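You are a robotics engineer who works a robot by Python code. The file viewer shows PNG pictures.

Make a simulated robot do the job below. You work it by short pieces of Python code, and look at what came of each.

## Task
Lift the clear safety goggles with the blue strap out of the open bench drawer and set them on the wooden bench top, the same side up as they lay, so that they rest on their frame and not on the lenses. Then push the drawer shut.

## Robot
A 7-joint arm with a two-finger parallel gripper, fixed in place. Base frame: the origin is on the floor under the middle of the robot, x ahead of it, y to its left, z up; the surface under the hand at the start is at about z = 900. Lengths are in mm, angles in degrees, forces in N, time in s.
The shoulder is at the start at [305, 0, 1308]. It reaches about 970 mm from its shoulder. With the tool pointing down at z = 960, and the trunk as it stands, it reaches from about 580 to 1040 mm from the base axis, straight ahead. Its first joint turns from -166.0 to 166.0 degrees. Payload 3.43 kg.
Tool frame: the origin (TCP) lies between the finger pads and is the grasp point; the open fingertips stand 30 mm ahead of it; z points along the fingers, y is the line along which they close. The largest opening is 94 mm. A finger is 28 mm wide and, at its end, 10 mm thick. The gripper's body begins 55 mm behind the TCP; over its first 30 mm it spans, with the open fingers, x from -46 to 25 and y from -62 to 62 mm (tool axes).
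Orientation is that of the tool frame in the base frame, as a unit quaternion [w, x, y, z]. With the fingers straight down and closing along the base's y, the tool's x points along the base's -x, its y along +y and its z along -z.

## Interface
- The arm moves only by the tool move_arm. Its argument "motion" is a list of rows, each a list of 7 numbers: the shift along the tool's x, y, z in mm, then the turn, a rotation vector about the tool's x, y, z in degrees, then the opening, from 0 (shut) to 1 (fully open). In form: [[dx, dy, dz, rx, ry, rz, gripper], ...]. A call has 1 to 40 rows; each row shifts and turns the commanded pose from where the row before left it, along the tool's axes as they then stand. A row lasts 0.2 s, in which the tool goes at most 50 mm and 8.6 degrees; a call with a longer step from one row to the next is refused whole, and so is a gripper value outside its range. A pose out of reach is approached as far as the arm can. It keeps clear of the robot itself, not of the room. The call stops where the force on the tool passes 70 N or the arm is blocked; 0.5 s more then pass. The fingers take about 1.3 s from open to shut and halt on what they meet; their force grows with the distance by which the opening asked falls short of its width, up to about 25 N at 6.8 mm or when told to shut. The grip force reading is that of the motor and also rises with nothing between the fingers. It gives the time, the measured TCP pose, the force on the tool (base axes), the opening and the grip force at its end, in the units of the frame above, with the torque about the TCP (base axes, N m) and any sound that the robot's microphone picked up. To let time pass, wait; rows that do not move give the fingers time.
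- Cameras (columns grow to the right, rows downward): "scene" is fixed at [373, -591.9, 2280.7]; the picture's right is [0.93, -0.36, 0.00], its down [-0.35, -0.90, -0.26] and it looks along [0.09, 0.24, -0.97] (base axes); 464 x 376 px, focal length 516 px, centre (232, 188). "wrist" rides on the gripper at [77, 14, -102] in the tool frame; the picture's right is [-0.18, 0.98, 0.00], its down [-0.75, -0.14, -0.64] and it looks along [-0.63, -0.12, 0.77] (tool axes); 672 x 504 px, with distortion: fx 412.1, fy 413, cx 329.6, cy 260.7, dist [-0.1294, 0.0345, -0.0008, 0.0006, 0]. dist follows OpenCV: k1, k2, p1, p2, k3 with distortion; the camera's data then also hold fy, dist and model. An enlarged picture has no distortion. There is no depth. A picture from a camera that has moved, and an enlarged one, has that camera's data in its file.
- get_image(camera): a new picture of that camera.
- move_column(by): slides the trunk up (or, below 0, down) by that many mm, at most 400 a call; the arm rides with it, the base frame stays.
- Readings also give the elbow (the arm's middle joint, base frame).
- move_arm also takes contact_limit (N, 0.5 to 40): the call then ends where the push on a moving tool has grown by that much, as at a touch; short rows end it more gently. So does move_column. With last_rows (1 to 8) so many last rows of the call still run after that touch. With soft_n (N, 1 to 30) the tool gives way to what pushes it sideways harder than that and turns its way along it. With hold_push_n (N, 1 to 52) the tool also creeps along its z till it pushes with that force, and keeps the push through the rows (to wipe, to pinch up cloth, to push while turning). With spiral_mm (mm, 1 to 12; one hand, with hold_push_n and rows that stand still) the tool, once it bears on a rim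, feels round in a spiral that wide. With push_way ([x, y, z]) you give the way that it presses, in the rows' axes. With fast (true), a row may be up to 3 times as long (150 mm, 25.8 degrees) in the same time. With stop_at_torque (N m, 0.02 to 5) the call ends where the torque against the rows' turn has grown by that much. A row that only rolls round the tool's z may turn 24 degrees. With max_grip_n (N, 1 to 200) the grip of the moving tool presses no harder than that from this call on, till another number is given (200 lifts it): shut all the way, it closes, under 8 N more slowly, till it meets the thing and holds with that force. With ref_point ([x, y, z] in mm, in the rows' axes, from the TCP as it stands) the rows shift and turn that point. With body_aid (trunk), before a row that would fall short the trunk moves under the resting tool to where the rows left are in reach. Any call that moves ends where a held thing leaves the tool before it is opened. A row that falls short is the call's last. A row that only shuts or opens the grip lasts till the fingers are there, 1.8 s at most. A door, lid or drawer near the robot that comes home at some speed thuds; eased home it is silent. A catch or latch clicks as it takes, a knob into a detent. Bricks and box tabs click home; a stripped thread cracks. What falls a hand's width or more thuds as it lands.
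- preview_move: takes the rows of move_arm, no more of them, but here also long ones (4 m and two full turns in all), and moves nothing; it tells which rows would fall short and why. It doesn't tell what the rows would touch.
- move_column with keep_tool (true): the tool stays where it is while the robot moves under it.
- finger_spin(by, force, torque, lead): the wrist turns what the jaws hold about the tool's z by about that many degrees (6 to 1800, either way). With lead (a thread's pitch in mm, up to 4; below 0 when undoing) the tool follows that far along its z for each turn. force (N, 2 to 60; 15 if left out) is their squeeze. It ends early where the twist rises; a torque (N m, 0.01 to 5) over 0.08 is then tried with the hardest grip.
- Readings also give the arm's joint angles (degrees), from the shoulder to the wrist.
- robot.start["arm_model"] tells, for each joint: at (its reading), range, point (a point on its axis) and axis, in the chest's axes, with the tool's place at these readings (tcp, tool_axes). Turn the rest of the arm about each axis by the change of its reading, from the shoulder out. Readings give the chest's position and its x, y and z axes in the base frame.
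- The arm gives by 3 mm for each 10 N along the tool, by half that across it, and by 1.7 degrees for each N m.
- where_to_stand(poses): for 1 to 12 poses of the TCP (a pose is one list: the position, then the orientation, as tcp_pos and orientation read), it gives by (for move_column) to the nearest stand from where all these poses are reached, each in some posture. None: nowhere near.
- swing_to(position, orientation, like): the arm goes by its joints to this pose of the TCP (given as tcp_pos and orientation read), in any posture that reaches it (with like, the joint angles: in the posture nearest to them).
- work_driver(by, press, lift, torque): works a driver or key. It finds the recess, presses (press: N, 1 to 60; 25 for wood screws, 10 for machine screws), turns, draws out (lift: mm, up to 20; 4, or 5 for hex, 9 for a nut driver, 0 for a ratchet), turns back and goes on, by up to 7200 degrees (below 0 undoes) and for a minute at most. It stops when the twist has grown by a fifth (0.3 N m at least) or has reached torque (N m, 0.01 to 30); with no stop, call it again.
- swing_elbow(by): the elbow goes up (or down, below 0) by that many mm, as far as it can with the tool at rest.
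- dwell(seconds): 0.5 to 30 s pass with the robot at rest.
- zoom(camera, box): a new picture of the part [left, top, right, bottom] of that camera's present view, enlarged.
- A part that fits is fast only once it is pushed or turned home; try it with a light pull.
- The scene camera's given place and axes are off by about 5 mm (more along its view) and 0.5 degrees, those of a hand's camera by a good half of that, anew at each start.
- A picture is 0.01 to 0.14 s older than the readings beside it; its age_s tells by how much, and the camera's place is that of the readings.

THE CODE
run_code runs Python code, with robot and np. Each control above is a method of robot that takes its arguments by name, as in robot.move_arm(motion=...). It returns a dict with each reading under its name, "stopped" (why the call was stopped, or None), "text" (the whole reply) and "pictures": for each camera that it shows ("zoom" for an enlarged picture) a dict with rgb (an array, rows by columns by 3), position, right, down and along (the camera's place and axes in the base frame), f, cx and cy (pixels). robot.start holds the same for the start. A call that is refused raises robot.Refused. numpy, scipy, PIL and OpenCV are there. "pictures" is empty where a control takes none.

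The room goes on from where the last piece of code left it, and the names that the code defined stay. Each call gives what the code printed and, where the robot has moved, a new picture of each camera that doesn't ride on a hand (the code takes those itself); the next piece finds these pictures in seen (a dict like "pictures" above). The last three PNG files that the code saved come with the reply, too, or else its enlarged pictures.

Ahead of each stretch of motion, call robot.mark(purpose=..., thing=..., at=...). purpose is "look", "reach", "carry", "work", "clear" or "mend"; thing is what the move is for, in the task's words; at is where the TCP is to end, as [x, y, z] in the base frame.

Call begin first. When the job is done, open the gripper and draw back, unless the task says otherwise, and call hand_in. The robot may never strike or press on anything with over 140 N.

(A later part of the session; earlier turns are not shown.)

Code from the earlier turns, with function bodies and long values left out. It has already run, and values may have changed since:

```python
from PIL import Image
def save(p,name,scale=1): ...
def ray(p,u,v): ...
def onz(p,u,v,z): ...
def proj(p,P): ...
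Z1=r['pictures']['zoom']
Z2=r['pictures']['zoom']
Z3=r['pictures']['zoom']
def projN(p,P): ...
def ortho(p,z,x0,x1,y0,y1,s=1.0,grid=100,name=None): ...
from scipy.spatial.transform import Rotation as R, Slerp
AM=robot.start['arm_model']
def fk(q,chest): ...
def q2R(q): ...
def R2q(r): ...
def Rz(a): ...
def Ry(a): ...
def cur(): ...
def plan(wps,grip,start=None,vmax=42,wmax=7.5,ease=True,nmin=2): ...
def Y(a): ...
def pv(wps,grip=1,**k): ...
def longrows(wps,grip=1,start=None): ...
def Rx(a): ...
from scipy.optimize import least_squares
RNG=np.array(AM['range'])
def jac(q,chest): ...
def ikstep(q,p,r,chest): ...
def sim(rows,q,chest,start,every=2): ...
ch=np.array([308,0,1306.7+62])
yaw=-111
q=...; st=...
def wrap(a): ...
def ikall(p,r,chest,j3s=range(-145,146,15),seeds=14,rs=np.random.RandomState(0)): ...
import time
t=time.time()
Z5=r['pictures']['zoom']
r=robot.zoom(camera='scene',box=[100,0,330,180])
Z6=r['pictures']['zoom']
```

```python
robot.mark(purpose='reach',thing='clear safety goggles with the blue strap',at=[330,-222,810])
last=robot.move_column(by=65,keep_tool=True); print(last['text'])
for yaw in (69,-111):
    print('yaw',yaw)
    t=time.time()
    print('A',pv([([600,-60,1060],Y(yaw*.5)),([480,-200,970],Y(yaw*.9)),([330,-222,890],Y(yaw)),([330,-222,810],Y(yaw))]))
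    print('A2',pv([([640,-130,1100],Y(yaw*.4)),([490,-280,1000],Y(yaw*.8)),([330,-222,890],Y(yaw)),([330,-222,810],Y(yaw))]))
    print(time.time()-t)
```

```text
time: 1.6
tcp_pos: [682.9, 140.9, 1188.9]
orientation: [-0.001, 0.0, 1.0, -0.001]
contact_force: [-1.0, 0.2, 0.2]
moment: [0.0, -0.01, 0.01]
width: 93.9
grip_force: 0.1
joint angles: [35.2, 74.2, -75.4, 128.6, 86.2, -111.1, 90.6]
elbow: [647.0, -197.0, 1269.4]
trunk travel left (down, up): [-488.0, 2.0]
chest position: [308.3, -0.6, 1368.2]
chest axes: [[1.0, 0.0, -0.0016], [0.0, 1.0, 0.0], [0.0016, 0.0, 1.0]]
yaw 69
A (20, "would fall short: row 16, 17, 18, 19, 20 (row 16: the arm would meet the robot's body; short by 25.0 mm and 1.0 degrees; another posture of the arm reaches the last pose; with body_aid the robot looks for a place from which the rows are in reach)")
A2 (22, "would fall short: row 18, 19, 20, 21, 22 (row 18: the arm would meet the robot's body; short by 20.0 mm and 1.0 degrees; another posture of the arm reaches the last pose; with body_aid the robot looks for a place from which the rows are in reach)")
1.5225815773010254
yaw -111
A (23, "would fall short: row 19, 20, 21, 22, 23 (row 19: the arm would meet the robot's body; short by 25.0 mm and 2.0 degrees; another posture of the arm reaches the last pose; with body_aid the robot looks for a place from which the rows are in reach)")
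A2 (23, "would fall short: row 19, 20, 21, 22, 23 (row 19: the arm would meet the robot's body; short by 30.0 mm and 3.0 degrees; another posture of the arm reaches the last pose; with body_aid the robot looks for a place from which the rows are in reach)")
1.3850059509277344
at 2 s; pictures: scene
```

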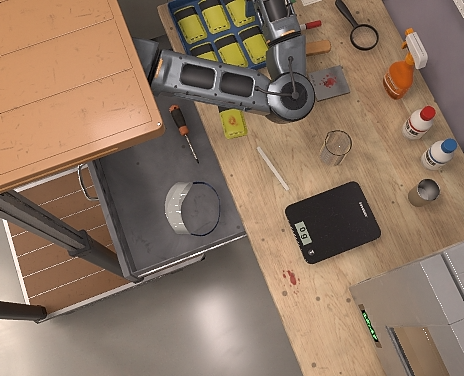

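```python
ch=np.array(last['chest position']); q0=np.array(last['joint angles'])
def ikfix(p,r,chest,seed,j=2):
    idx=[i for i in range(7) if i!=j]; Rm=r.as_matrix()
    def f(x):
        q=np.array(seed,float); q[idx]=x; P,T=fk(q,chest)
        return np.r_[P[7]-p,200*R.from_matrix(Rm@T.T).as_rotvec()]
    o=least_squares(f,np.array(seed,float)[idx]); q=np.array(seed,float); q[idx]=o.x
    return q,o.cost
def jpath(qa,qb,chest,show=False):
    Ps=[fk(qa+(qb-qa)*s,chest) for s in np.linspace(0,1,11)]
    a=Ps[0][0][7]; b=Ps[-1][0][7]; u=(b-a)/np.linalg.norm(b-a)
    dev=max(np.linalg.norm(P[7]-(a+u*np.clip((P[7]-a)@u,0,np.linalg.norm(b-a)))) for P,T in Ps)
    if show:
        for P,T in Ps: print('   tcp',P[7].round(),'wrist',P[5].round(),'elbow',P[3].round(),'tilt',round(np.degrees(np.arccos(-T[2,2]))))
    return round(dev),round(min(P[7][2] for P,T in Ps))
def tilt(az,t): return R.from_rotvec(np.radians(t)*np.array([np.sin(np.radians(az)),-np.cos(np.radians(az)),0]))
for p in ([600,-280,1020],[560,-300,1000],[650,-250,1020],[520,-330,1000]):
  for j3 in (20,40,60):
    for tl in (15,25):
        q,c=ikfix(np.array(p,float),tilt(-60,tl)*Y(-90),ch,[20,25,j3,125,-20,-110,10])
        print(p,j3,tl,q.round(),round(c,2),fk(q,ch)[0][3].round(),jpath(q0,q,ch))
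```

```text
[600, -280, 1020] 20 15 [  22.    8.   20.  131.   -9. -124.   42.] 0.0 [385. -47. 975.] (198, 1020)
[600, -280, 1020] 20 25 [  20.    2.   20.  136.  -10. -114.   44.] 0.0 [351. -30. 968.] (191, 1020)
[600, -280, 1020] 40 15 [   4.    9.   40.  131.  -12. -123.   38.] 0.0 [399. -32. 977.] (213, 1020)
[600, -280, 1020] 40 25 [   0.    3.   40.  136.  -11. -113.   43.] 0.0 [355. -26. 969.] (197, 1020)
[600, -280, 1020] 60 15 [ -13.   13.   60.  131.  -17. -122.   31.] 0.0 [423.  -8. 982.] (237, 1020)
[600, -280, 1020] 60 25 [ -19.    4.   60.  136.  -12. -113.   41.] 0.0 [362. -17. 969.] (201, 1020)
[560, -300, 1000] 20 15 [  29.    4.   20.  132.   -5. -121.   38.] 0.0 [354. -42. 970.] (203, 1000)
[560, -300, 1000] 20 25 [  26.   -2.   20.  136.   -5. -110.   41.] 0.0 [319. -21. 966.] (196, 1000)
[560, -300, 1000] 40 15 [  10.    4.   40.  132.   -6. -121.   36.] 0.0 [362. -35. 970.] (212, 1000)
[560, -300, 1000] 40 25 [   6.   -3.   40.  136.   -5. -110.   42.] 0.0 [313. -26. 966.] (194, 1000)
[560, -300, 1000] 60 15 [  -9.    6.   60.  132.   -9. -120.   33.] 0.0 [376. -24. 972.] (221, 1000)
[560, -300, 1000] 60 25 [ -15.   -5.   60.  136.   -3. -110.   45.] 0.0 [303. -37. 966.] (179, 1000)
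[650, -250, 1020] 20 15 [  14.   10.   20.  128.  -12. -124.   48.] 0.0 [409. -41. 980.] (194, 1020)
[650, -250, 1020] 20 25 [  11.    5.   20.  132.  -15. -114.   50.] 0.0 [377. -28. 972.] (188, 1020)
[650, -250, 1020] 40 15 [  -3.   13.   40.  128.  -17. -122.   42.] 0.0 [425. -19. 983.] (214, 1020)
[650, -250, 1020] 40 25 [  -8.    6.   40.  132.  -17. -113.   47.] 0.0 [384. -15. 973.] (200, 1020)
[650, -250, 1020] 60 15 [ -20.   18.   60.  128.  -23. -120.   34.] 0.0 [451.  15. 992.] (246, 1020)
[650, -250, 1020] 60 25 [ -26.    9.   60.  132.  -20. -112.   43.] 0.0 [398.   6. 975.] (215, 1020)
[520, -330, 1000] 20 15 [  37.    3.   20.  132.   -2. -121.   31.] 0.0 [347. -48. 970.] (219, 1000)
[520, -330, 1000] 20 25 [  36.   -3.   20.  136.   -1. -109.   34.] 0.0 [314. -22. 965.] (212, 1000)
[520, -330, 1000] 40 15 [  18.    4.   40.  132.   -4. -121.   29.] 0.0 [356. -43. 970.] (228, 1000)
[520, -330, 1000] 40 25 [  15.   -3.   40.  136.   -0. -109.   35.] 0.0 [308. -27. 966.] (211, 1000)
[520, -330, 1000] 60 15 [  -1.    6.   60.  132.   -6. -120.   26.] 0.0 [370. -34. 971.] (238, 1000)
[520, -330, 1000] 60 25 [  -6.   -5.   60.  136.    1. -109.   38.] 0.0 [295. -36. 967.] (197, 1000)
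at 2 s; pictures: none, as the robot has not moved
```

```python
from scipy.optimize import minimize
AX=np.array(AM['axis'],float); AX/=np.linalg.norm(AX,axis=1)[:,None]; PT=np.array(AM['point']+[AM['tcp']],float); AT=np.array(AM['at']); TA=np.array(AM['tool_axes'],float).T
KK=[np.array([[0,-a[2],a[1]],[a[2],0,-a[0]],[-a[1],a[0],0]]) for a in AX]
def fk(q,chest):
    M=np.eye(3); P=[PT[0]]
    for i in range(7):
        a=np.radians(q[i]-AT[i]); M=M@(np.eye(3)+np.sin(a)*KK[i]+(1-np.cos(a))*KK[i]@KK[i])
        P.append(P[-1]+M@(PT[i+1]-PT[i]))
    return np.array(P)+chest,M@TA
for j1 in (-20,-5,10,25):
  for p in ([345,-235,950],[330,-222,810],[330,-210,780]):
    q,c=ikfix(np.array(p,float),Y(-111),ch,[j1,60,140,135,-40,-80,-50],j=0); print(p,q.round(),round(c,2),fk(q,ch)[0][3].round())
def path(qa,qb,n=11):
    o=[fk(qa+(qb-qa)*s,ch) for s in np.linspace(0,1,n)]
    return np.array([a for a,b in o]),np.array([b for a,b in o])
def segcost(qa,qb):
    P,T=path(qa,qb); t=P[:,7]
    L=np.linalg.norm(np.diff(t,axis=0),axis=1).sum()
    A=sum(np.degrees(np.arccos(np.clip((np.trace(T[i].T@T[i+1])-1)/2,-1,1))) for i in range(len(T)-1))
    u=t[-1]-t[0]; l=np.linalg.norm(u); u/=l
    dev=np.linalg.norm(t-(t[0]+np.clip((t-t[0])@u,0,l)[:,None]*u),axis=1).max()
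    zmin=np.interp(t[:,0],[400,480,650,720],[940,1000,1010,1090])
    pen=np.maximum(zmin-t[:,2],0).sum()*10+max(dev-160,0)*10
    return L+2*A+pen,L,A,dev
for j1 in (-10,5):
    q2,_=ikfix(np.array([345,-235,950.]),Y(-111),ch,[j1,60,140,135,-40,-80,-50],j=0)
    b=[(lo+4,hi-4) for lo,hi in RNG]
    o=minimize(lambda q:segcost(q0,q)[0]+segcost(q,q2)[0],[20,10,20,130,-10,-110,40],bounds=b,method='Powell')
    q1=o.x; print(q1.round(),q2.round(),segcost(q0,q1),segcost(q1,q2)); jpath(q0,q1,ch,True); jpath(q1,q2,ch,True)
```

```text
[345, -235, 950] [ -20.   38.  126.  143.  -33. -114.  -16.] 0.0 [ 533.   48. 1038.]
[330, -222, 810] [-20.  42. 142. 126. -24. -90. -19.] 0.0 [ 548.   62. 1051.]
[330, -210, 780] [-20.  43. 146. 122. -23. -85. -20.] 0.0 [ 551.   65. 1054.]
[345, -235, 950] [  -5.   53.  124.  143.  -43. -101.  -33.] 0.0 [ 618.   -6. 1112.]
[330, -222, 810] [ -5.  51. 141. 126. -30. -83. -33.] 0.0 [ 601.    0. 1093.]
[330, -210, 780] [ -5.  51. 145. 122. -27. -78. -34.] 0.0 [ 600.    2. 1091.]
[345, -235, 950] [ 10.  72. 129. 143. -48. -84. -51.] 0.0 [ 670.  -96. 1220.]
[330, -222, 810] [ 10.  61. 143. 126. -34. -74. -48.] 0.0 [ 634.  -82. 1147.]
[330, -210, 780] [ 10.  59. 146. 122. -31. -70. -49.] 0.0 [ 628.  -79. 1137.]
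[345, -235, 950] [ 25.  88. 137. 143. -49. -66. -67.] 0.0 [ 659. -194. 1325.]
[330, -222, 810] [ 25.  70. 147. 126. -35. -63. -64.] 0.0 [ 632. -176. 1205.]
[330, -210, 780] [ 25.  68. 150. 122. -32. -61. -65.] 0.0 [ 625. -170. 1187.]
[  15.  -14.   63.  134.   62. -111.   20.] [ -10.   48.  124.  143.  -40. -106.  -27.] (np.float64(1024.9811628860623), np.float64(771.6914704439025), np.float64(126.64484622107985), np.float64(159.9999737295437)) (np.float64(590.9712857722302), np.float64(401.79494600910965), np.float64(94.58816988156028), np.float64(159.99997595433294))
code11:15: RuntimeWarning: invalid value encountered in arccos
  for P,T in Ps: print('   tcp',P[7].round(),'wrist',P[5].round(),'elbow',P[3].round(),'tilt',round(np.degrees(np.arccos(-T[2,2]))))
Traceback (most recent call last):
  File "code12", line 30, in <module>
    q1=o.x; print(q1.round(),q2.round(),segcost(q0,q1),segcost(q1,q2)); jpath(q0,q1,ch,True); jpath(q1,q2,ch,True)
                                                                        ~~~~~^^^^^^^^^^^^^^^
  File "code11", line 15, in jpath
    for P,T in Ps: print('   tcp',P[7].round(),'wrist',P[5].round(),'elbow',P[3].round(),'tilt',round(np.degrees(np.arccos(-T[2,2]))))
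                                                                                                ~~~~~^^^^^^^^^^^^^^^^^^^^^^^^^^^^^^^^
ValueError: cannot convert float NaN to integer
at 2 s; pictures: none, as the robot has not moved
```

```python
def show(qa,qb):
    P,T=path(qa,qb,7)
    for p,t in zip(P,T): print('   tcp',p[7].round(),'wrist',p[5].round(),'elbow',p[3].round(),'z',(t[:,2]*100).round(),'x',(t[:,0]*100).round())
q2,_=ikfix(np.array([345,-235,950.]),Y(-111),ch,[-5,60,140,135,-40,-80,-50],j=0)
for s in ([20,10,20,130,-10,-110,40],[0,5,60,135,0,-110,30],[10,0,30,140,20,-110,30]):
    o=minimize(lambda q:segcost(q0,q)[0]+segcost(q,q2)[0],s,bounds=b,method='Nelder-Mead',options=dict(maxfev=3000,adaptive=True,initial_simplex=np.vstack([s,np.array(s)+np.diag([15,15,25,-8,20,8,25])])))
    q1=o.x; print(q1.round(),np.round(segcost(q0,q1)),np.round(segcost(q1,q2))); show(q0,q1); show(q1,q2)
```

```text
[  96.   23.   -3.  125.   81. -111.    8.] [888. 701.  94. 160.] [914. 642. 136. 160.]
   tcp [ 682.  140. 1191.] wrist [ 682.  140. 1396.] elbow [ 647. -195. 1270.] z [   0.   -0. -100.] x [-100.   -0.   -0.]
   tcp [ 718.   81. 1225.] wrist [ 706.   32. 1423.] elbow [ 595. -242. 1220.] z [  6.  24. -97.] x [-100.    3.   -5.]
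   tcp [ 739.   -8. 1253.] wrist [ 698.  -94. 1435.] elbow [ 531. -272. 1171.] z [ 20.  42. -89.] x [-98.  12. -17.]
   tcp [ 732. -120. 1271.] wrist [ 648. -222. 1427.] elbow [ 463. -283. 1125.] z [ 41.  50. -76.] x [-91.  27. -31.]
   tcp [ 685. -238. 1271.] wrist [ 555. -330. 1400.] elbow [ 395. -272. 1083.] z [ 64.  45. -63.] x [-77.  44. -46.]
   tcp [ 595. -342. 1253.] wrist [ 427. -399. 1354.] elbow [ 336. -241. 1045.] z [ 82.  28. -50.] x [-56.  59. -58.]
   tcp [ 470. -409. 1216.] wrist [ 282. -413. 1296.] elbow [ 290. -192. 1013.] z [ 92.   2. -39.] x [-30.  67. -67.]
   tcp [ 470. -409. 1216.] wrist [ 282. -413. 1296.] elbow [ 290. -192. 1013.] z [ 92.   2. -39.] x [-30.  67. -67.]
   tcp [ 450. -475. 1259.] wrist [ 274. -402. 1334.] elbow [ 338. -220. 1031.] z [ 86. -36. -37.] x [-10.  58. -81.]
   tcp [ 412. -518. 1280.] wrist [ 269. -385. 1344.] elbow [ 399. -228. 1048.] z [ 70. -65. -31.] x [  9.  51. -85.]
   tcp [ 371. -530. 1248.] wrist [ 272. -367. 1323.] elbow [ 468. -212. 1064.] z [ 48. -80. -36.] x [ 26.  53. -81.]
   tcp [ 347. -498. 1157.] wrist [ 288. -342. 1276.] elbow [ 534. -168. 1080.] z [ 29. -76. -58.] x [ 38.  65. -66.]
   tcp [ 347. -400. 1039.] wrist [ 316. -300. 1215.] elbow [ 587.  -98. 1095.] z [ 15. -49. -86.] x [ 41.  82. -39.]
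   tcp [ 345. -235.  950.] wrist [ 345. -235. 1155.] elbow [ 618.   -6. 1112.] z [  -0.    0. -100.] x [36. 93.  0.]
[ -19.  -17.   85.  143.   63. -111.   38.] [1018.  739.  139.  137.] [618. 420.  99. 153.]
   tcp [ 682.  140. 1191.] wrist [ 682.  140. 1396.] elbow [ 647. -195. 1270.] z [   0.   -0. -100.] x [-100.   -0.   -0.]
   tcp [ 688.  198. 1279.] wrist [ 671.   99. 1457.] elbow [ 641. -133. 1185.] z [  8.  48. -87.] x [-99.  -8. -14.]
   tcp [ 708.  173. 1322.] wrist [ 673.   12. 1445.] elbow [ 602.  -77. 1104.] z [ 17.  78. -60.] x [-98.   6. -20.]
   tcp [ 728.   98. 1291.] wrist [ 658.  -79. 1368.] elbow [ 531.  -37. 1035.] z [ 34.  86. -38.] x [-94.  31. -14.]
   tcp [ 711.   -2. 1199.] wrist [ 599. -158. 1272.] elbow [432. -20. 985.] z [ 54.  76. -36.] x [-82.  58.  -2.]
   tcp [ 633. -118. 1104.] wrist [ 497. -224. 1213.] elbow [320. -32. 966.] z [ 67.  52. -53.] x [-61.  79.   1.]
   tcp [ 508. -244. 1071.] wrist [ 380. -276. 1228.] elbow [210. -74. 983.] z [ 63.  15. -76.] x [-41.  90. -15.]
   tcp [ 508. -244. 1071.] wrist [ 380. -276. 1228.] elbow [210. -74. 983.] z [ 63.  15. -76.] x [-41.  90. -15.]
   tcp [ 504. -315. 1082.] wrist [ 366. -280. 1230.] elbow [281. -49. 969.] z [ 67. -17. -72.] x [-17.  91. -37.]
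   tcp [ 468. -367. 1080.] wrist [ 351. -281. 1225.] elbow [354. -29. 969.] z [ 57. -42. -71.] x [  5.  88. -48.]
   tcp [ 417. -388. 1059.] wrist [ 339. -276. 1212.] elbow [428. -14. 984.] z [ 38. -54. -75.] x [ 21.  84. -50.]
   tcp [ 369. -370. 1021.] wrist [ 332. -267. 1195.] elbow [ 499.   -5. 1014.] z [ 18. -50. -85.] x [ 31.  85. -44.]
   tcp [ 343. -315.  980.] wrist [ 333. -253. 1175.] elbow [ 563.   -3. 1057.] z [  5. -31. -95.] x [ 36.  89. -27.]
   tcp [ 345. -235.  950.] wrist [ 345. -235. 1155.] elbow [ 618.   -6. 1112.] z [  -0.    0. -100.] x [36. 93.  0.]
[ -18.  -17.   85.  143.   63. -111.   38.] [1017.  739.  139.  137.] [618. 420.  99. 154.]
   tcp [ 682.  140. 1191.] wrist [ 682.  140. 1396.] elbow [ 647. -195. 1270.] z [   0.   -0. -100.] x [-100.   -0.   -0.]
   tcp [ 688.  198. 1278.] wrist [ 671.   99. 1457.] elbow [ 641. -133. 1185.] z [  8.  48. -87.] x [-99.  -8. -14.]
   tcp [ 708.  173. 1322.] wrist [ 673.   12. 1445.] elbow [ 602.  -78. 1104.] z [ 17.  78. -60.] x [-98.   6. -20.]
   tcp [ 728.   97. 1291.] wrist [ 658.  -79. 1368.] elbow [ 530.  -37. 1035.] z [ 34.  86. -38.] x [-94.  31. -14.]
   tcp [ 711.   -2. 1199.] wrist [ 599. -158. 1272.] elbow [432. -20. 985.] z [ 54.  76. -36.] x [-82.  58.  -2.]
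   tcp [ 633. -118. 1104.] wrist [ 496. -224. 1213.] elbow [319. -32. 966.] z [ 67.  52. -53.] x [-61.  79.   1.]
   tcp [ 508. -244. 1071.] wrist [ 379. -276. 1227.] elbow [210. -74. 983.] z [ 63.  15. -76.] x [-41.  90. -15.]
   tcp [ 508. -244. 1071.] wrist [ 379. -276. 1227.] elbow [210. -74. 983.] z [ 63.  15. -76.] x [-41.  90. -15.]
   tcp [ 503. -315. 1081.] wrist [ 366. -280. 1230.] elbow [281. -49. 969.] z [ 67. -17. -72.] x [-17.  91. -37.]
   tcp [ 468. -367. 1080.] wrist [ 351. -281. 1225.] elbow [354. -29. 969.] z [ 57. -42. -71.] x [  5.  88. -48.]
   tcp [ 417. -388. 1059.] wrist [ 338. -277. 1212.] elbow [428. -14. 984.] z [ 38. -54. -75.] x [ 21.  84. -50.]
   tcp [ 369. -370. 1022.] wrist [ 332. -267. 1195.] elbow [ 499.   -6. 1014.] z [ 18. -50. -85.] x [ 31.  85. -44.]
   tcp [ 342. -315.  980.] wrist [ 333. -253. 1175.] elbow [ 563.   -3. 1057.] z [  5. -31. -95.] x [ 36.  89. -27.]
   tcp [ 345. -235.  950.] wrist [ 345. -235. 1155.] elbow [ 618.   -6. 1112.] z [  -0.    0. -100.] x [36. 93.  0.]
at 2 s; pictures: none, as the robot has not moved
```

```python
def swivel(q):
    P,T=fk(q,ch); u=P[5]-P[1]; u/=np.linalg.norm(u); e=P[3]-P[1]; e-=u*(e@u)
    dn=np.array([0,0,-1.]); dn-=u*(dn@u); dn/=np.linalg.norm(dn); lf=np.cross([0,0,1.],u); lf/=np.linalg.norm(lf)
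    return np.degrees(np.arctan2(e@lf,e@dn))
G=np.array([345,-235,950.]); RG=Y(-111).as_matrix()
def c1(q,sw):
    P,T=path(q0,q); t=P[:,7]; _,L,A,dev=segcost(q0,q)
    L2=np.linalg.norm(t[-1]-G); A2=np.degrees(np.arccos(np.clip((np.trace(T[-1].T@RG)-1)/2,-1,1)))
    return L+L2+2*(A+A2)+10*max(dev-182,0)+30*max(sw-swivel(q),0)+30*max(6-q[1],0)+10*max(1000-t[-1,2],0)
for sw in (4,8,14):
  for s in ([10,10,30,130,-10,-110,40],[0,15,30,110,-10,-110,40]):
    o=minimize(lambda q:c1(q,sw),s,bounds=b,method='Nelder-Mead',options=dict(maxfev=3000,adaptive=True,initial_simplex=np.vstack([s,np.array(s)+np.diag([15,8,15,-8,20,8,25])])))
    q1=o.x; print(sw,round(o.fun),q1.round(),np.round(segcost(q0,q1)),swivel(q1))
  show(q0,q1)
```

```text
4 1149 [  26.   16.   15.  143.  107. -111.  111.] [487. 289.  99.  93.] 3.999999975983599
4 1149 [  27.   15.   15.  143.  106. -111.  111.] [494. 294. 100.  93.] 3.999999955757475
   tcp [ 682.  140. 1191.] wrist [ 682.  140. 1396.] elbow [ 647. -195. 1270.] z [   0.   -0. -100.] x [-100.   -0.   -0.]
   tcp [ 670.  162. 1238.] wrist [ 676.  101. 1434.] elbow [ 634. -180. 1213.] z [ -3.  30. -95.] x [-100.    5.    5.]
   tcp [ 662.  155. 1278.] wrist [ 670.   41. 1449.] elbow [ 611. -162. 1158.] z [ -4.  56. -83.] x [-98.  12.  13.]
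   tcp [ 657.  126. 1303.] wrist [ 659.  -29. 1438.] elbow [ 579. -143. 1107.] z [ -1.  75. -66.] x [-95.  19.  23.]
   tcp [ 650.   82. 1309.] wrist [ 637.  -99. 1405.] elbow [ 538. -122. 1060.] z [  6.  88. -47.] x [-90.  26.  36.]
   tcp [ 635.   33. 1297.] wrist [ 599. -159. 1357.] elbow [ 487.  -99. 1021.] z [ 18.  94. -29.] x [-80.  31.  51.]
   tcp [ 608.  -14. 1270.] wrist [ 542. -205. 1305.] elbow [428. -74. 991.] z [ 32.  93. -17.] x [-67.  35.  65.]
8 1207 [  26.   23.   20.  143.  120. -111.  126.] [525. 327.  99.  96.] 7.9999960415356925
8 1207 [  26.   24.   20.  143.  122. -111.  128.] [525. 327.  99.  95.] 7.999997460860404
   tcp [ 682.  140. 1191.] wrist [ 682.  140. 1396.] elbow [ 647. -195. 1270.] z [   0.   -0. -100.] x [-100.   -0.   -0.]
   tcp [ 665.  160. 1248.] wrist [ 674.  100. 1444.] elbow [ 637. -181. 1223.] z [ -4.  29. -96.] x [-99.   8.   7.]
   tcp [ 652.  150. 1298.] wrist [ 665.   38. 1469.] elbow [ 621. -167. 1177.] z [ -7.  55. -83.] x [-97.  15.  17.]
   tcp [ 639.  118. 1332.] wrist [ 652.  -35. 1467.] elbow [ 597. -152. 1132.] z [ -6.  75. -66.] x [-93.  19.  31.]
   tcp [ 623.   73. 1347.] wrist [ 628. -109. 1442.] elbow [ 565. -136. 1089.] z [ -2.  89. -46.] x [-87.  21.  45.]
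   tcp [ 601.   24. 1343.] wrist [ 589. -173. 1400.] elbow [ 525. -119. 1050.] z [  6.  96. -27.] x [-78.  22.  59.]
   tcp [ 570.  -21. 1326.] wrist [ 534. -222. 1350.] elbow [ 477. -100. 1016.] z [ 18.  98. -11.] x [-67.  20.  71.]
14 1260 [  35.   51.   16.  143.  158. -111.  167.] [583. 430.  77.  94.] 14.000010129461652
14 1259 [  36.   47.   18.  143.  159. -111.  168.] [594. 433.  81.  96.] 14.000365823422781
   tcp [ 682.  140. 1191.] wrist [ 682.  140. 1396.] elbow [ 647. -195. 1270.] z [   0.   -0. -100.] x [-100.   -0.   -0.]
   tcp [ 654.  145. 1261.] wrist [ 672.   94. 1459.] elbow [ 640. -195. 1249.] z [ -9.  25. -96.] x [-98.  15.  13.]
   tcp [ 623.  125. 1325.] wrist [ 655.   31. 1504.] elbow [ 630. -197. 1227.] z [-15.  46. -87.] x [-93.  24.  29.]
   tcp [ 587.   85. 1373.] wrist [ 628.  -43. 1527.] elbow [ 618. -199. 1203.] z [-20.  63. -75.] x [-85.  27.  46.]
   tcp [ 544.   35. 1400.] wrist [ 591. -118. 1528.] elbow [ 602. -200. 1178.] z [-23.  75. -62.] x [-76.  26.  60.]
   tcp [ 497.  -16. 1406.] wrist [ 545. -186. 1509.] elbow [ 583. -200. 1152.] z [-23.  83. -50.] x [-66.  24.  71.]
   tcp [ 444.  -57. 1391.] wrist [ 489. -240. 1474.] elbow [ 561. -197. 1124.] z [-22.  89. -40.] x [-56.  22.  80.]
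at 2 s; pictures: none, as the robot has not moved
```

```python
for lim in (185,195):
    bb=[(-20,8),(7,30),(20,90),(100,142),(-20,25),(-112,-90),(0,90)]
    def c2(q):
        P,T=path(q0,q); t=P[:,7]; _,L,A,dev=segcost(q0,q)
        L2=np.linalg.norm(t[-1]-G); A2=np.degrees(np.arccos(np.clip((np.trace(T[-1].T@RG)-1)/2,-1,1)))
        return L+L2+2*(A+A2)+10*max(dev-lim,0)+10*max(1000-t[-1,2],0)+30*max(5-swivel(q),0)
    s=[4,9,40,130,0,-110,40]
    o=minimize(c2,s,bounds=bb,method='Nelder-Mead',options=dict(maxfev=3000,adaptive=True,initial_simplex=np.vstack([s,np.array(s)+np.diag([-10,5,10,5,15,8,15])])))
    q1=o.x; print(round(o.fun),q1.round(),np.round(segcost(q0,q1)),swivel(q1)); show(q0,q1)
for q1 in ([5,7,40,138,10,-112,40],[5,7,50,140,15,-112,35],[0,8,45,138,15,-112,45]):
    q1=np.array(q1,float); print(q1,np.round(segcost(q0,q1)),swivel(q1)); show(q0,q1)
```

```text
1293 [  -7.   13.   21.  142.   25. -112.   79.] [666. 444. 111. 146.] 5.000000000008945
   tcp [ 682.  140. 1191.] wrist [ 682.  140. 1396.] elbow [ 647. -195. 1270.] z [   0.   -0. -100.] x [-100.   -0.   -0.]
   tcp [ 700.  197. 1245.] wrist [ 666.  133. 1437.] elbow [ 649. -146. 1212.] z [ 17.  31. -94.] x [-99.   3. -17.]
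   tcp [ 721.  214. 1292.] wrist [ 659.  102. 1452.] elbow [ 635. -100. 1156.] z [ 30.  54. -78.] x [-95.  19. -24.]
   tcp [ 747.  192. 1311.] wrist [ 658.   59. 1439.] elbow [ 605.  -58. 1103.] z [ 43.  65. -62.] x [-89.  41. -19.]
   tcp [ 771.  143. 1290.] wrist [ 655.   14. 1400.] elbow [ 560.  -25. 1056.] z [ 56.  63. -54.] x [-77.  63.  -7.]
   tcp [ 778.   73. 1232.] wrist [ 642.  -29. 1346.] elbow [ 503.   -5. 1016.] z [ 67.  50. -56.] x [-57.  82.   6.]
   tcp [ 754.  -11. 1154.] wrist [ 613.  -71. 1291.] elbow [435.   0. 986.] z [ 69.  29. -66.] x [-29.  95.  11.]
1293 [  -7.   13.   21.  142.   25. -112.   79.] [666. 444. 111. 146.] 5.000000000008945
   tcp [ 682.  140. 1191.] wrist [ 682.  140. 1396.] elbow [ 647. -195. 1270.] z [   0.   -0. -100.] x [-100.   -0.   -0.]
   tcp [ 700.  197. 1245.] wrist [ 666.  133. 1437.] elbow [ 649. -146. 1212.] z [ 17.  31. -94.] x [-99.   3. -17.]
   tcp [ 721.  214. 1292.] wrist [ 659.  102. 1452.] elbow [ 635. -100. 1156.] z [ 30.  54. -78.] x [-95.  19. -24.]
   tcp [ 747.  192. 1311.] wrist [ 658.   59. 1439.] elbow [ 605.  -58. 1103.] z [ 43.  65. -62.] x [-89.  41. -19.]
   tcp [ 771.  143. 1290.] wrist [ 655.   14. 1400.] elbow [ 560.  -25. 1056.] z [ 56.  63. -54.] x [-77.  63.  -7.]
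   tcp [ 778.   73. 1232.] wrist [ 642.  -29. 1346.] elbow [ 503.   -5. 1016.] z [ 67.  50. -56.] x [-57.  82.   6.]
   tcp [ 754.  -11. 1154.] wrist [ 613.  -71. 1291.] elbow [435.   0. 986.] z [ 69.  29. -66.] x [-29.  95.  11.]
[   5.    7.   40.  138.   10. -112.   40.] [1280.  721.  129.  190.] 4.945466479956804
   tcp [ 682.  140. 1191.] wrist [ 682.  140. 1396.] elbow [ 647. -195. 1270.] z [   0.   -0. -100.] x [-100.   -0.   -0.]
   tcp [ 723.  178. 1259.] wrist [ 676.  108. 1446.] elbow [ 642. -158. 1207.] z [ 23.  34. -91.] x [-97.   3. -23.]
   tcp [ 767.  154. 1310.] wrist [ 677.   45. 1458.] elbow [ 621. -122. 1145.] z [ 44.  53. -72.] x [-90.  23. -37.]
   tcp [ 805.   77. 1313.] wrist [ 675.  -30. 1431.] elbow [ 583.  -89. 1088.] z [ 63.  52. -57.] x [-77.  52. -38.]
   tcp [ 813.  -33. 1258.] wrist [ 657. -104. 1372.] elbow [ 530.  -62. 1038.] z [ 76.  35. -55.] x [-57.  76. -31.]
   tcp [ 765. -152. 1162.] wrist [ 614. -168. 1299.] elbow [462. -42. 999.] z [ 74.   8. -67.] x [-33.  91. -25.]
   tcp [ 649. -260. 1066.] wrist [ 542. -219. 1236.] elbow [383. -32. 973.] z [ 52. -20. -83.] x [-10.  95. -29.]
[   5.    7.   50.  140.   15. -112.   35.] [1488.  773.  135.  205.] 5.898325297603349
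   tcp [ 682.  140. 1191.] wrist [ 682.  140. 1396.] elbow [ 647. -195. 1270.] z [   0.   -0. -100.] x [-100.   -0.   -0.]
   tcp [ 723.  176. 1268.] wrist [ 675.  102. 1453.] elbow [ 642. -159. 1207.] z [ 23.  36. -90.] x [-97.   2. -24.]
   tcp [ 766.  143. 1325.] wrist [ 673.   29. 1468.] elbow [ 621. -124. 1146.] z [ 45.  56. -69.] x [-89.  23. -39.]
   tcp [ 800.   54. 1330.] wrist [ 665.  -57. 1437.] elbow [ 583.  -93. 1089.] z [ 66.  54. -52.] x [-75.  53. -40.]
   tcp [ 801.  -66. 1271.] wrist [ 638. -136. 1373.] elbow [ 529.  -66. 1038.] z [ 80.  34. -50.] x [-54.  78. -33.]
   tcp [ 741. -190. 1171.] wrist [ 581. -201. 1299.] elbow [459. -47. 998.] z [ 78.   5. -62.] x [-28.  92. -28.]
   tcp [ 609. -295. 1077.] wrist [ 495. -247. 1240.] elbow [378. -37. 973.] z [ 55. -24. -80.] x [ -5.  95. -31.]
[   0.    8.   45.  138.   15. -112.   45.] [1259.  713.  130.  189.] 6.1809208852024575
   tcp [ 682.  140. 1191.] wrist [ 682.  140. 1396.] elbow [ 647. -195. 1270.] z [   0.   -0. -100.] x [-100.   -0.   -0.]
   tcp [ 720.  183. 1264.] wrist [ 675.  110. 1450.] elbow [ 644. -154. 1208.] z [ 22.  35. -91.] x [-97.   2. -23.]
   tcp [ 761.  163. 1319.] wrist [ 675.   48. 1465.] elbow [ 625. -114. 1148.] z [ 42.  56. -71.] x [-91.  23. -35.]
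   tcp [ 799.   90. 1324.] wrist [ 674.  -28. 1436.] elbow [ 589.  -80. 1091.] z [ 61.  57. -55.] x [-79.  51. -34.]
   tcp [ 811.  -16. 1269.] wrist [ 658. -101. 1375.] elbow [ 537.  -52. 1041.] z [ 75.  42. -52.] x [-60.  77. -24.]
   tcp [ 771. -133. 1171.] wrist [ 616. -165. 1301.] elbow [ 469.  -34. 1001.] z [ 76.  16. -63.] x [-34.  92. -17.]
   tcp [ 664. -243. 1073.] wrist [ 544. -218. 1238.] elbow [390. -28. 975.] z [ 58. -12. -80.] x [ -8.  98. -21.]
at 2 s; pictures: none, as the robot has not moved
```

```python
q1=np.array([2,8,40,138,12,-111,44.]); print(np.round(segcost(q0,q1)),swivel(q1))
P,T=fk(q1,ch); p1=P[7]; o1=R2q(R.from_matrix(T)); print(p1,o1)
robot.mark(purpose='reach',thing='clear safety goggles with the blue strap',at=[330,-222,810])
try:
    last=robot.swing_to(position=[float(x) for x in p1],orientation=o1,like=[float(x) for x in q1]); print(last['text'])
    yaw=-111
    app=[([480,-280,1010],tilt(-60,12)*Y(-105)),([345,-235,945],Y(yaw)),([330,-222,890],Y(yaw)),([330,-222,810],Y(yaw))]
    print(pv(app))
    print(robot.preview_move(motion=longrows(app+[([330,-222,910],Y(yaw)),([380,-290,990],Y(yaw)),([545,-645,1000],Y(yaw)),([545,-645,945],Y(yaw))]))['text'])
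    W1=robot.get_image(camera='wrist')['pictures']['wrist']; save(W1,'w1.png')
except robot.Refused as e: print('refused',e)
```

```text
[1215.  698.  128.  186.] 5.6023236982166456
[ 672.9 -238.2 1076. ] [0.2843305579280891, 0.6077442965410152, 0.729717460443198, 0.1315881141079918]
time: 10.4
tcp_pos: [672.5, -238.1, 1076.8]
orientation: [0.284, 0.608, 0.73, 0.13]
contact_force: [0.3, -0.4, -0.6]
moment: [0.03, -0.02, -0.01]
width: 93.9
grip_force: 0.0
joint angles: [-29.2, 61.8, 101.2, 137.9, -25.4, -102.8, -19.6]
elbow: [631.4, 137.4, 1176.1]
trunk travel left (down, up): [-488.0, 2.0]
chest position: [307.9, 1.1, 1372.3]
chest axes: [[1.0, 0.0, -0.0015], [0.0, 1.0, -0.0002], [0.0015, 0.0002, 1.0]]
(14, 'every row is in reach')
every row is in reach
at 10 s; pictures: scene, w1.png
```

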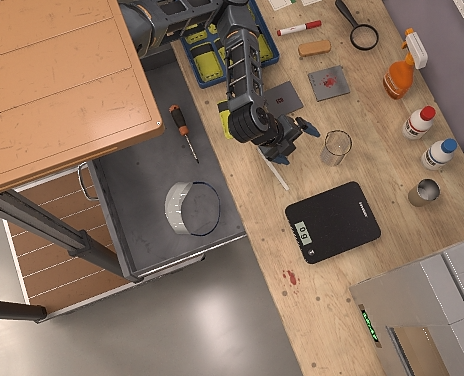

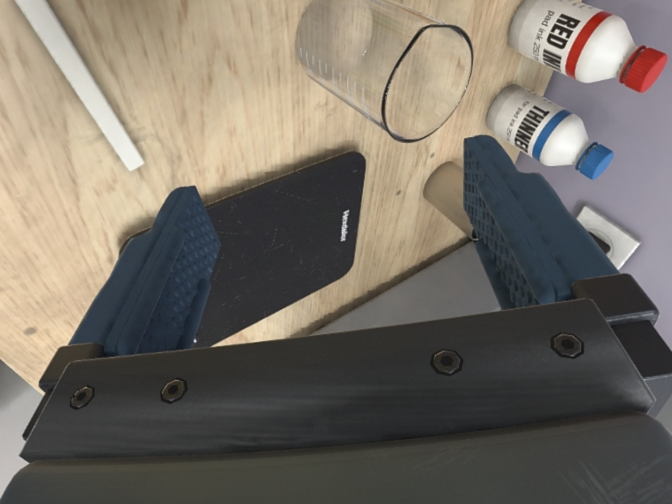

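```python
def go(wps,grip,check=True,plan_kw={},**k):
    global last
    rows=plan(wps,grip,**plan_kw)
    if check:
        t=robot.preview_move(motion=rows)['text']
        if not t.startswith('every row'): print('NOT MOVED',t); return None
    last=robot.move_arm(motion=rows,**k); print(len(rows),'rows',last['stopped']); print(last['text']); return last
robot.mark(purpose='reach',thing='clear safety goggles with the blue strap',at=[330,-222,810])
go([([480,-262,1015],tilt(-60,10)*Y(-105)),([335,-224,935],Y(-111))],1)
W2=robot.get_image(camera='wrist')['pictures']['wrist']; save(W2,'w2.png',2)
```

```text
12 rows None
time: 13.1
tcp_pos: [336.4, -222.2, 932.4]
orientation: [0.001, 0.824, 0.566, 0.001]
contact_force: [-0.4, 0.3, 0.5]
moment: [0.01, -0.02, 0.0]
width: 93.9
grip_force: 0.1
joint angles: [-6.5, 52.4, 129.1, 142.0, -38.5, -100.1, -33.5]
elbow: [608.2, 3.6, 1108.4]
joints allow a turn about the tool's z of: [250.0, -160.0]
trunk travel left (down, up): [-488.0, 2.0]
chest position: [307.7, 0.9, 1372.5]
chest axes: [[1.0, 0.0, -0.0013], [0.0, 1.0, 0.0], [0.0013, 0.0, 1.0]]
at 13 s; pictures: scene, w2.png
```

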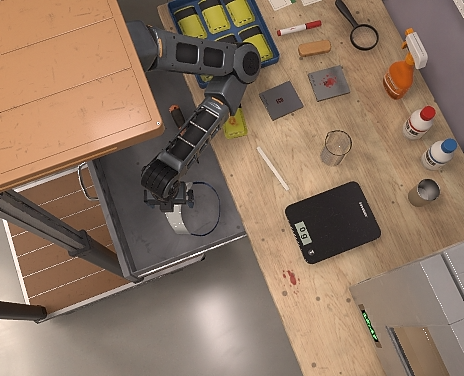

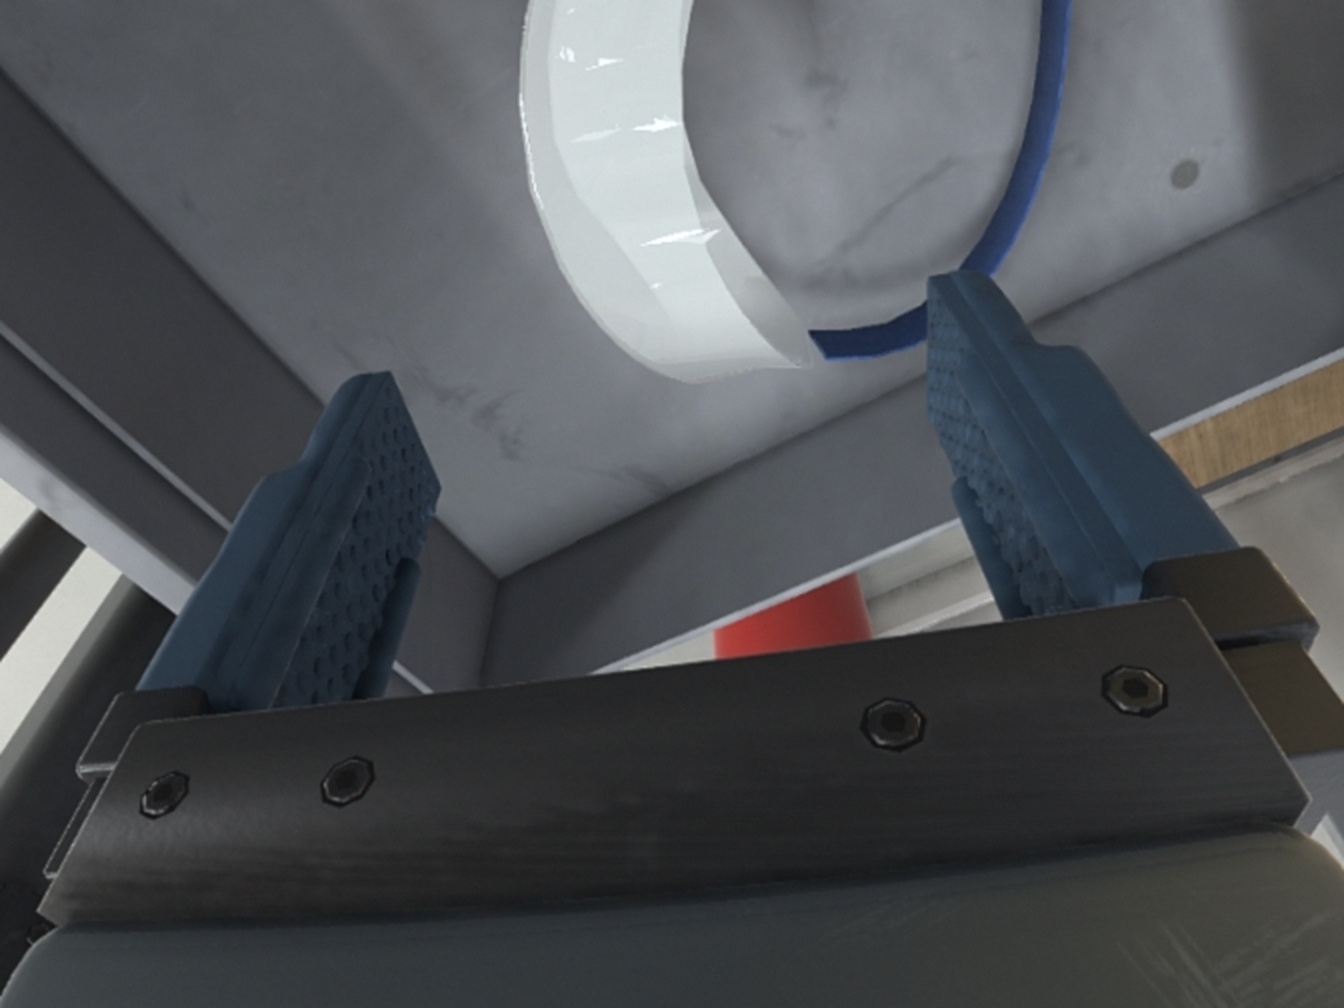

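```python
def tri(*obs):
    A=np.zeros((3,3)); bv=np.zeros(3); rs=[]
    for p,u,v in obs:
        o,d=ray(p,u,v); M=np.eye(3)-np.outer(d,d); A+=M; bv+=M@o; rs.append((o,M))
    X=np.linalg.solve(A,bv); return X,round(float(sum(np.linalg.norm(M@(X-o)) for o,M in rs)),1)
print('spot',tri((W2,592,87),(Z3,343,93)))
print('scuff',tri((W2,411,40),(Z1,251.5,212.5)))
print('scuff2',tri((W2,256,226),(Z2,309,247)))
print('strap top',tri((W2,414,179),(Z1,224,329)))
print('strap bot',tri((W2,404,165.5),(Z1,221.5,334.5)))
print('c2',tri((W2,345,191),(Z1,152,331)))
print('front scuff',tri((W2,25,247),(Z2,200,150)))
Zw=robot.zoom(camera='wrist',box=[230,0,500,202])['pictures']['zoom']; print(Zw['rgb'].shape)
a=Zw['rgb'].astype(float); a=np.clip((a-120)*2.2,0,255).astype(np.uint8); Image.fromarray(a).resize((1344,1008),Image.LANCZOS).save('zw.png')
a=Z1['rgb'].astype(float); a=np.clip((a-90)*2.6,0,255).astype(np.uint8); Image.fromarray(a).resize((1392,1128),Image.LANCZOS).save('z1c.png')
```

```text
spot (array([ 495.5, -331.2,  735.3]), 6.7)
scuff (array([ 392.2, -238. ,  722. ]), 5.0)
scuff2 (array([ 211.9, -304.6,  732. ]), 5.7)
strap top (array([ 353.5, -307.1,  778.5]), 1.4)
strap bot (array([ 350.4, -305.4,  757.1]), 0.5)
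c2 (array([ 311.5, -292.2,  776.6]), 8.5)
front scuff (array([ 150.2, -185.7,  852.3]), 10.4)
(506, 672, 3)
at 13 s; pictures: zw.png, z1c.png
```

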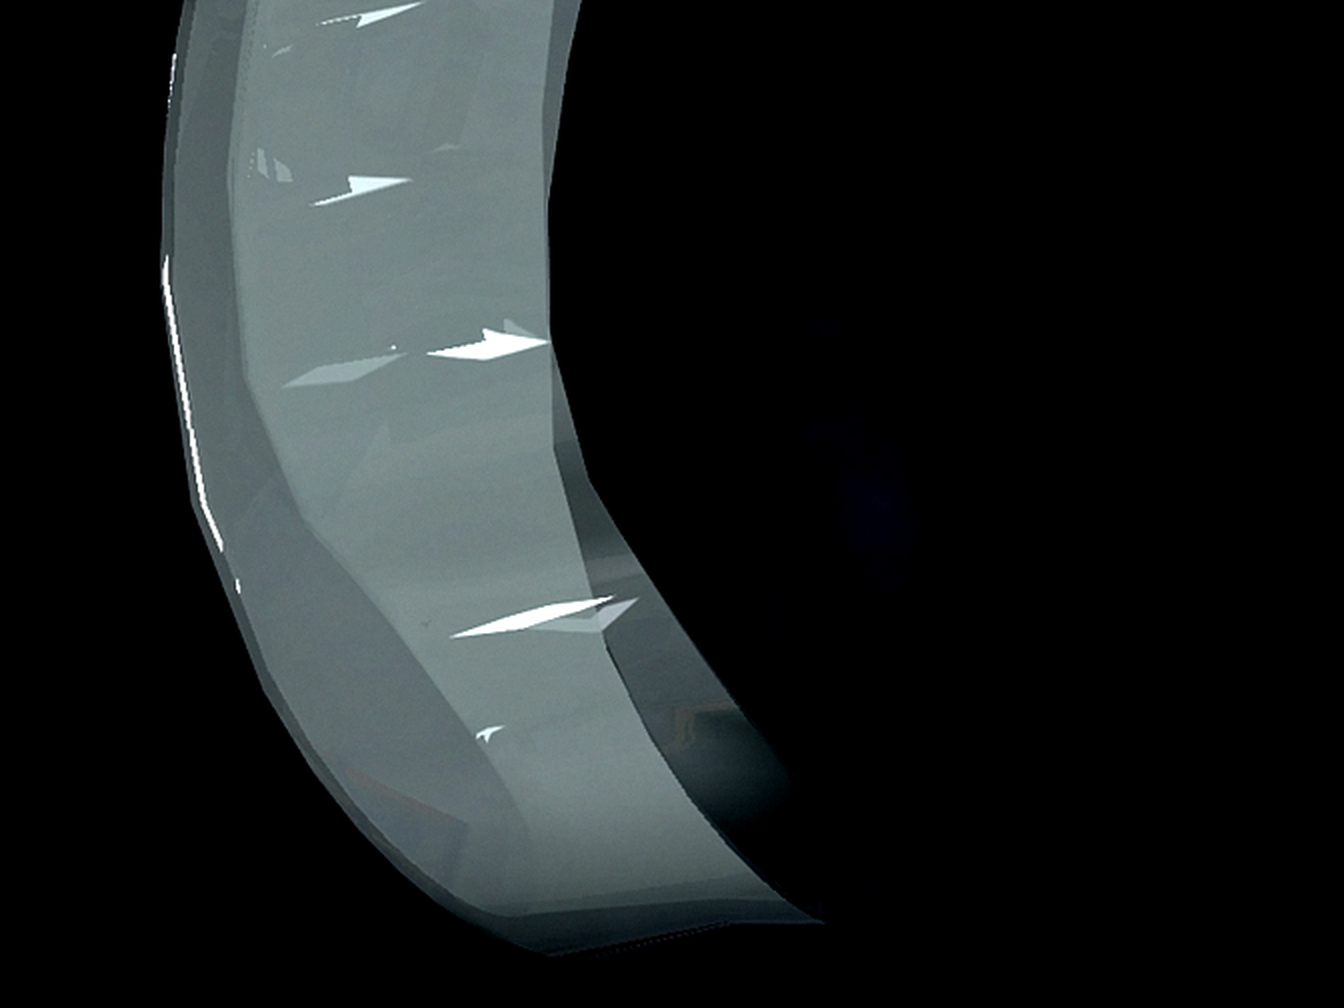

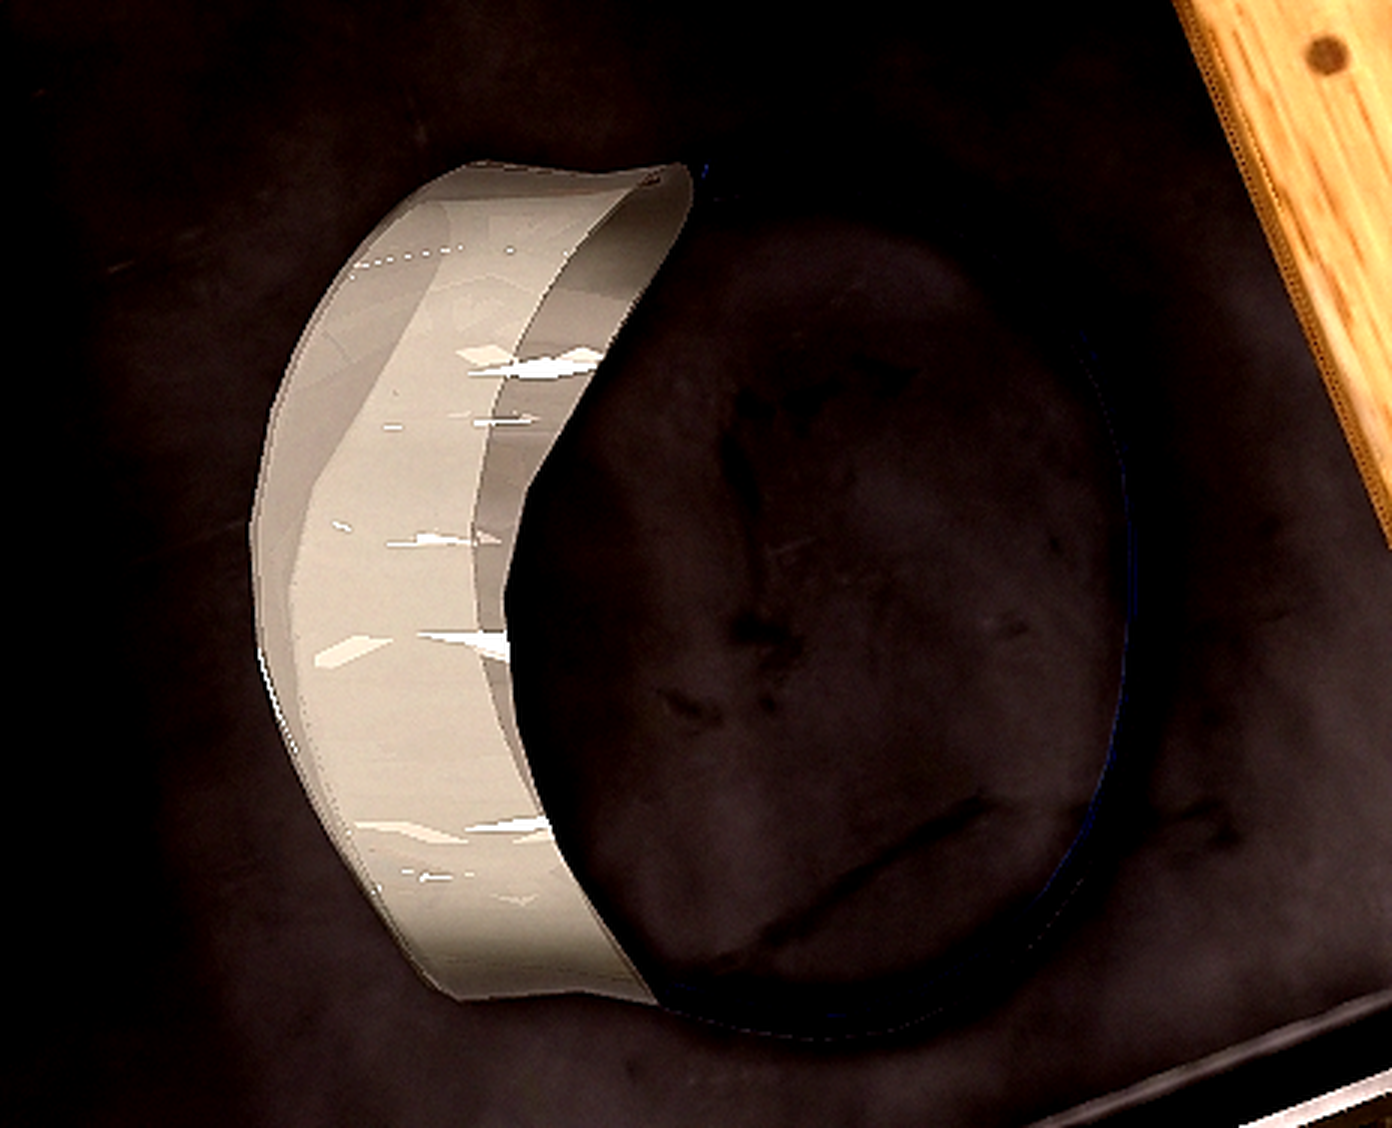

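```python
ua=np.array([np.cos(np.radians(21)),-np.sin(np.radians(21)),0]); ub=np.array([-ua[1],ua[0],0]); C=np.array([328,-214,0])
def ab(P): return np.array([(P-C)@ua,(P-C)@ub])
for z in (795,803,811):
    print(z,'wrist front',[ab(onz(Zw,u/2,v/2,z)) for u,v in [(183,0),(166,130),(160,260),(192,503),(262,690),(360,830),(550,955)]])
    print(z,'wrist inner',[ab(onz(Zw,u/2,v/2,z)) for u,v in [(552,0),(543,110),(552,340),(553,447),(606,647),(686,795),(823,922)]])
    print(z,'scene front',[ab(onz(Z1,u/3,v/3,z)) for u,v in [(470,163),(350,265),(272,408),(250,535),(258,660),(295,760),(375,895)]])
    print(z,'scene inner',[ab(onz(Z1,u/3,v/3,z)) for u,v in [(542,295),(495,395),(472,525),(480,650),(510,755),(550,830)]])
for z in (735,750,765,780):
    print(z,'strap back top',[ab(onz(W2,u/2,v/2,z)) for u,v in [(1072,2),(1064,80),(1048,160)]],ab(onz(Z1,381,200,z)))
print(pv([([328,-214,860],Y(-111)),([328,-214,775],Y(-111))]))
```

```text
795 wrist front [array([-11.5,  53.1]), array([-16.7,  42.1]), array([-21.2,  29.9]), array([-25.2,   3.3]), array([-23. , -21.3]), array([-15. , -43.1]), array([  7.5, -67.4])]
795 wrist inner [array([26.8, 45.9]), array([24.2, 36.3]), array([21.3, 13.3]), array([19.5,  1.6]), array([ 22.1, -24. ]), array([ 29.8, -46.3]), array([ 46.7, -69.3])]
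795 scene front [array([17.1, 73.4]), array([-4.5, 53.8]), array([-18. ,  26.7]), array([-21.2,   2.7]), array([-18.9, -20.6]), array([-11.6, -39.2]), array([  3.7, -64. ])]
795 scene inner [array([31.1, 48.2]), array([22.9, 29.2]), array([19.4,  4.7]), array([ 21.5, -18.7]), array([ 27.5, -38.2]), array([ 35.1, -52. ])]
803 wrist front [array([-10.3,  53.7]), array([-15.3,  43. ]), array([-19.6,  31.3]), array([-23.6,   5.6]), array([-21.4, -18.2]), array([-13.7, -39.3]), array([  8.1, -62.7])]
803 wrist inner [array([26.7, 46.8]), array([24.2, 37.4]), array([21.4, 15.3]), array([19.7,  3.9]), array([ 22.2, -20.8]), array([ 29.7, -42.4]), array([ 46. , -64.6])]
803 scene front [array([18. , 71.2]), array([-3.5, 51.7]), array([-16.9,  24.7]), array([-20.1,   0.9]), array([-17.9, -22.3]), array([-10.6, -40.8]), array([  4.7, -65.5])]
803 scene inner [array([31.9, 46.1]), array([23.8, 27.2]), array([20.2,  2.8]), array([ 22.3, -20.4]), array([ 28.3, -39.8]), array([ 35.9, -53.6])]
811 wrist front [array([-9.1, 54.3]), array([-14.,  44.]), array([-18.1,  32.6]), array([-21.9,   7.8]), array([-19.8, -15.1]), array([-12.3, -35.5]), array([  8.7, -58.1])]
811 wrist inner [array([26.7, 47.6]), array([24.2, 38.6]), array([21.6, 17.2]), array([19.8,  6.2]), array([ 22.3, -17.6]), array([ 29.5, -38.5]), array([ 45.2, -59.9])]
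811 scene front [array([18.8, 69. ]), array([-2.5, 49.6]), array([-15.9,  22.7]), array([-19.1,  -0.9]), array([-16.8, -24. ]), array([ -9.5, -42.4]), array([  5.6, -67. ])]
811 scene inner [array([32.7, 44. ]), array([24.6, 25.2]), array([21.1,  1. ]), array([ 23.2, -22.1]), array([ 29.1, -41.4]), array([ 36.6, -55.1])]
735 strap back top [array([152.9,  16.7]), array([152.1,  -7.8]), array([148.4, -35. ])] [140.9   4. ]
750 strap back top [array([146.5,  19.4]), array([145.7,  -3.9]), array([142.3, -29.7])] [141.2   0.7]
765 strap back top [array([140.1,  22.1]), array([139.4,   0.1]), array([136.1, -24.4])] [141.6  -2.6]
780 strap back top [array([133.7,  24.9]), array([133.,   4.]), array([129.9, -19. ])] [142.   -5.9]
(6, 'every row is in reach')
at 13 s; pictures: scene
```

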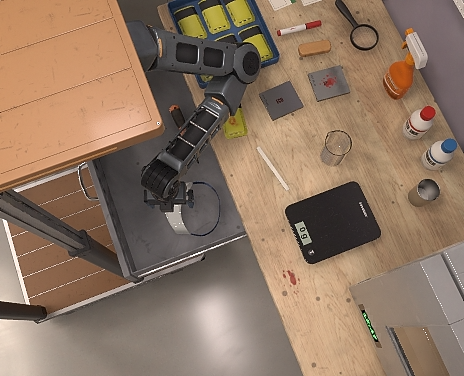

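```python
for z in (732,750):
    print(z,'wrist low front',[ab(onz(Zw,u/2,v/2,z)) for u,v in [(243,0),(229,160),(245,378),(300,512),(380,610)]])
    print(z,'wrist low inner',[ab(onz(Zw,u/2,v/2,z)) for u,v in [(580,0),(548,205),(550,340),(588,480)]])
    print(z,'scene low',[ab(onz(Z1,u/3,v/3,z)) for u,v in [(312,490),(288,590),(297,700),(527,490),(503,595),(513,700)]])
robot.mark(purpose='reach',thing='clear safety goggles with the blue strap',at=[327,-212,772])
go([([327.5,-212,870],Y(-112.3)),([327,-212,772],Y(-112.3))],1,plan_kw=dict(vmax=30))
W3=robot.get_image(camera='wrist')['pictures']['wrist']; save(W3,'w3.png',2)
```

```text
732 wrist low front [array([-13.2,  46.9]), array([-20.1,  29.3]), array([-25.5,   1.5]), array([-22.3, -18.9]), array([-13.5, -36.2])]
732 wrist low inner [array([31. , 38.6]), array([22.7, 15.6]), array([20.1, -1.8]), array([ 22.5, -22.5])]
732 scene low [array([-18.1,  25.9]), array([-22. ,   6.4]), array([-19.6, -15. ]), array([23., 26.]), array([19. ,  5.5]), array([ 21.4, -14.9])]
750 wrist low front [array([-10.9,  48.3]), array([-17.4,  31.8]), array([-22.5,   5.6]), array([-19.5, -13.6]), array([-11.2, -29.8])]
750 wrist low inner [array([30.6, 40.5]), array([22.9, 18.9]), array([20.4,  2.5]), array([ 22.7, -16.9])]
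750 scene low [array([-15.8,  21.7]), array([-19.7,   2.4]), array([-17.3, -18.7]), array([24.8, 21.8]), array([20.8,  1.5]), array([ 23.2, -18.7])]
8 rows None
time: 15.1
tcp_pos: [324.9, -213.9, 777.7]
orientation: [0.001, 0.829, 0.559, 0.0]
contact_force: [-0.4, 1.4, 11.8]
moment: [-0.04, -0.13, 0.02]
width: 93.9
grip_force: 0.1
joint angles: [-7.8, 48.0, 144.1, 120.8, -26.2, -80.0, -29.5]
elbow: [583.3, 14.3, 1079.8]
joints allow a turn about the tool's z of: [220.0, -160.0]
trunk travel left (down, up): [-488.0, 2.0]
chest position: [307.5, 1.1, 1372.8]
chest axes: [[1.0, 0.0, -0.0012], [0.0, 1.0, -0.0001], [0.0012, 0.0001, 1.0]]
at 15 s; pictures: scene, w3.png
```

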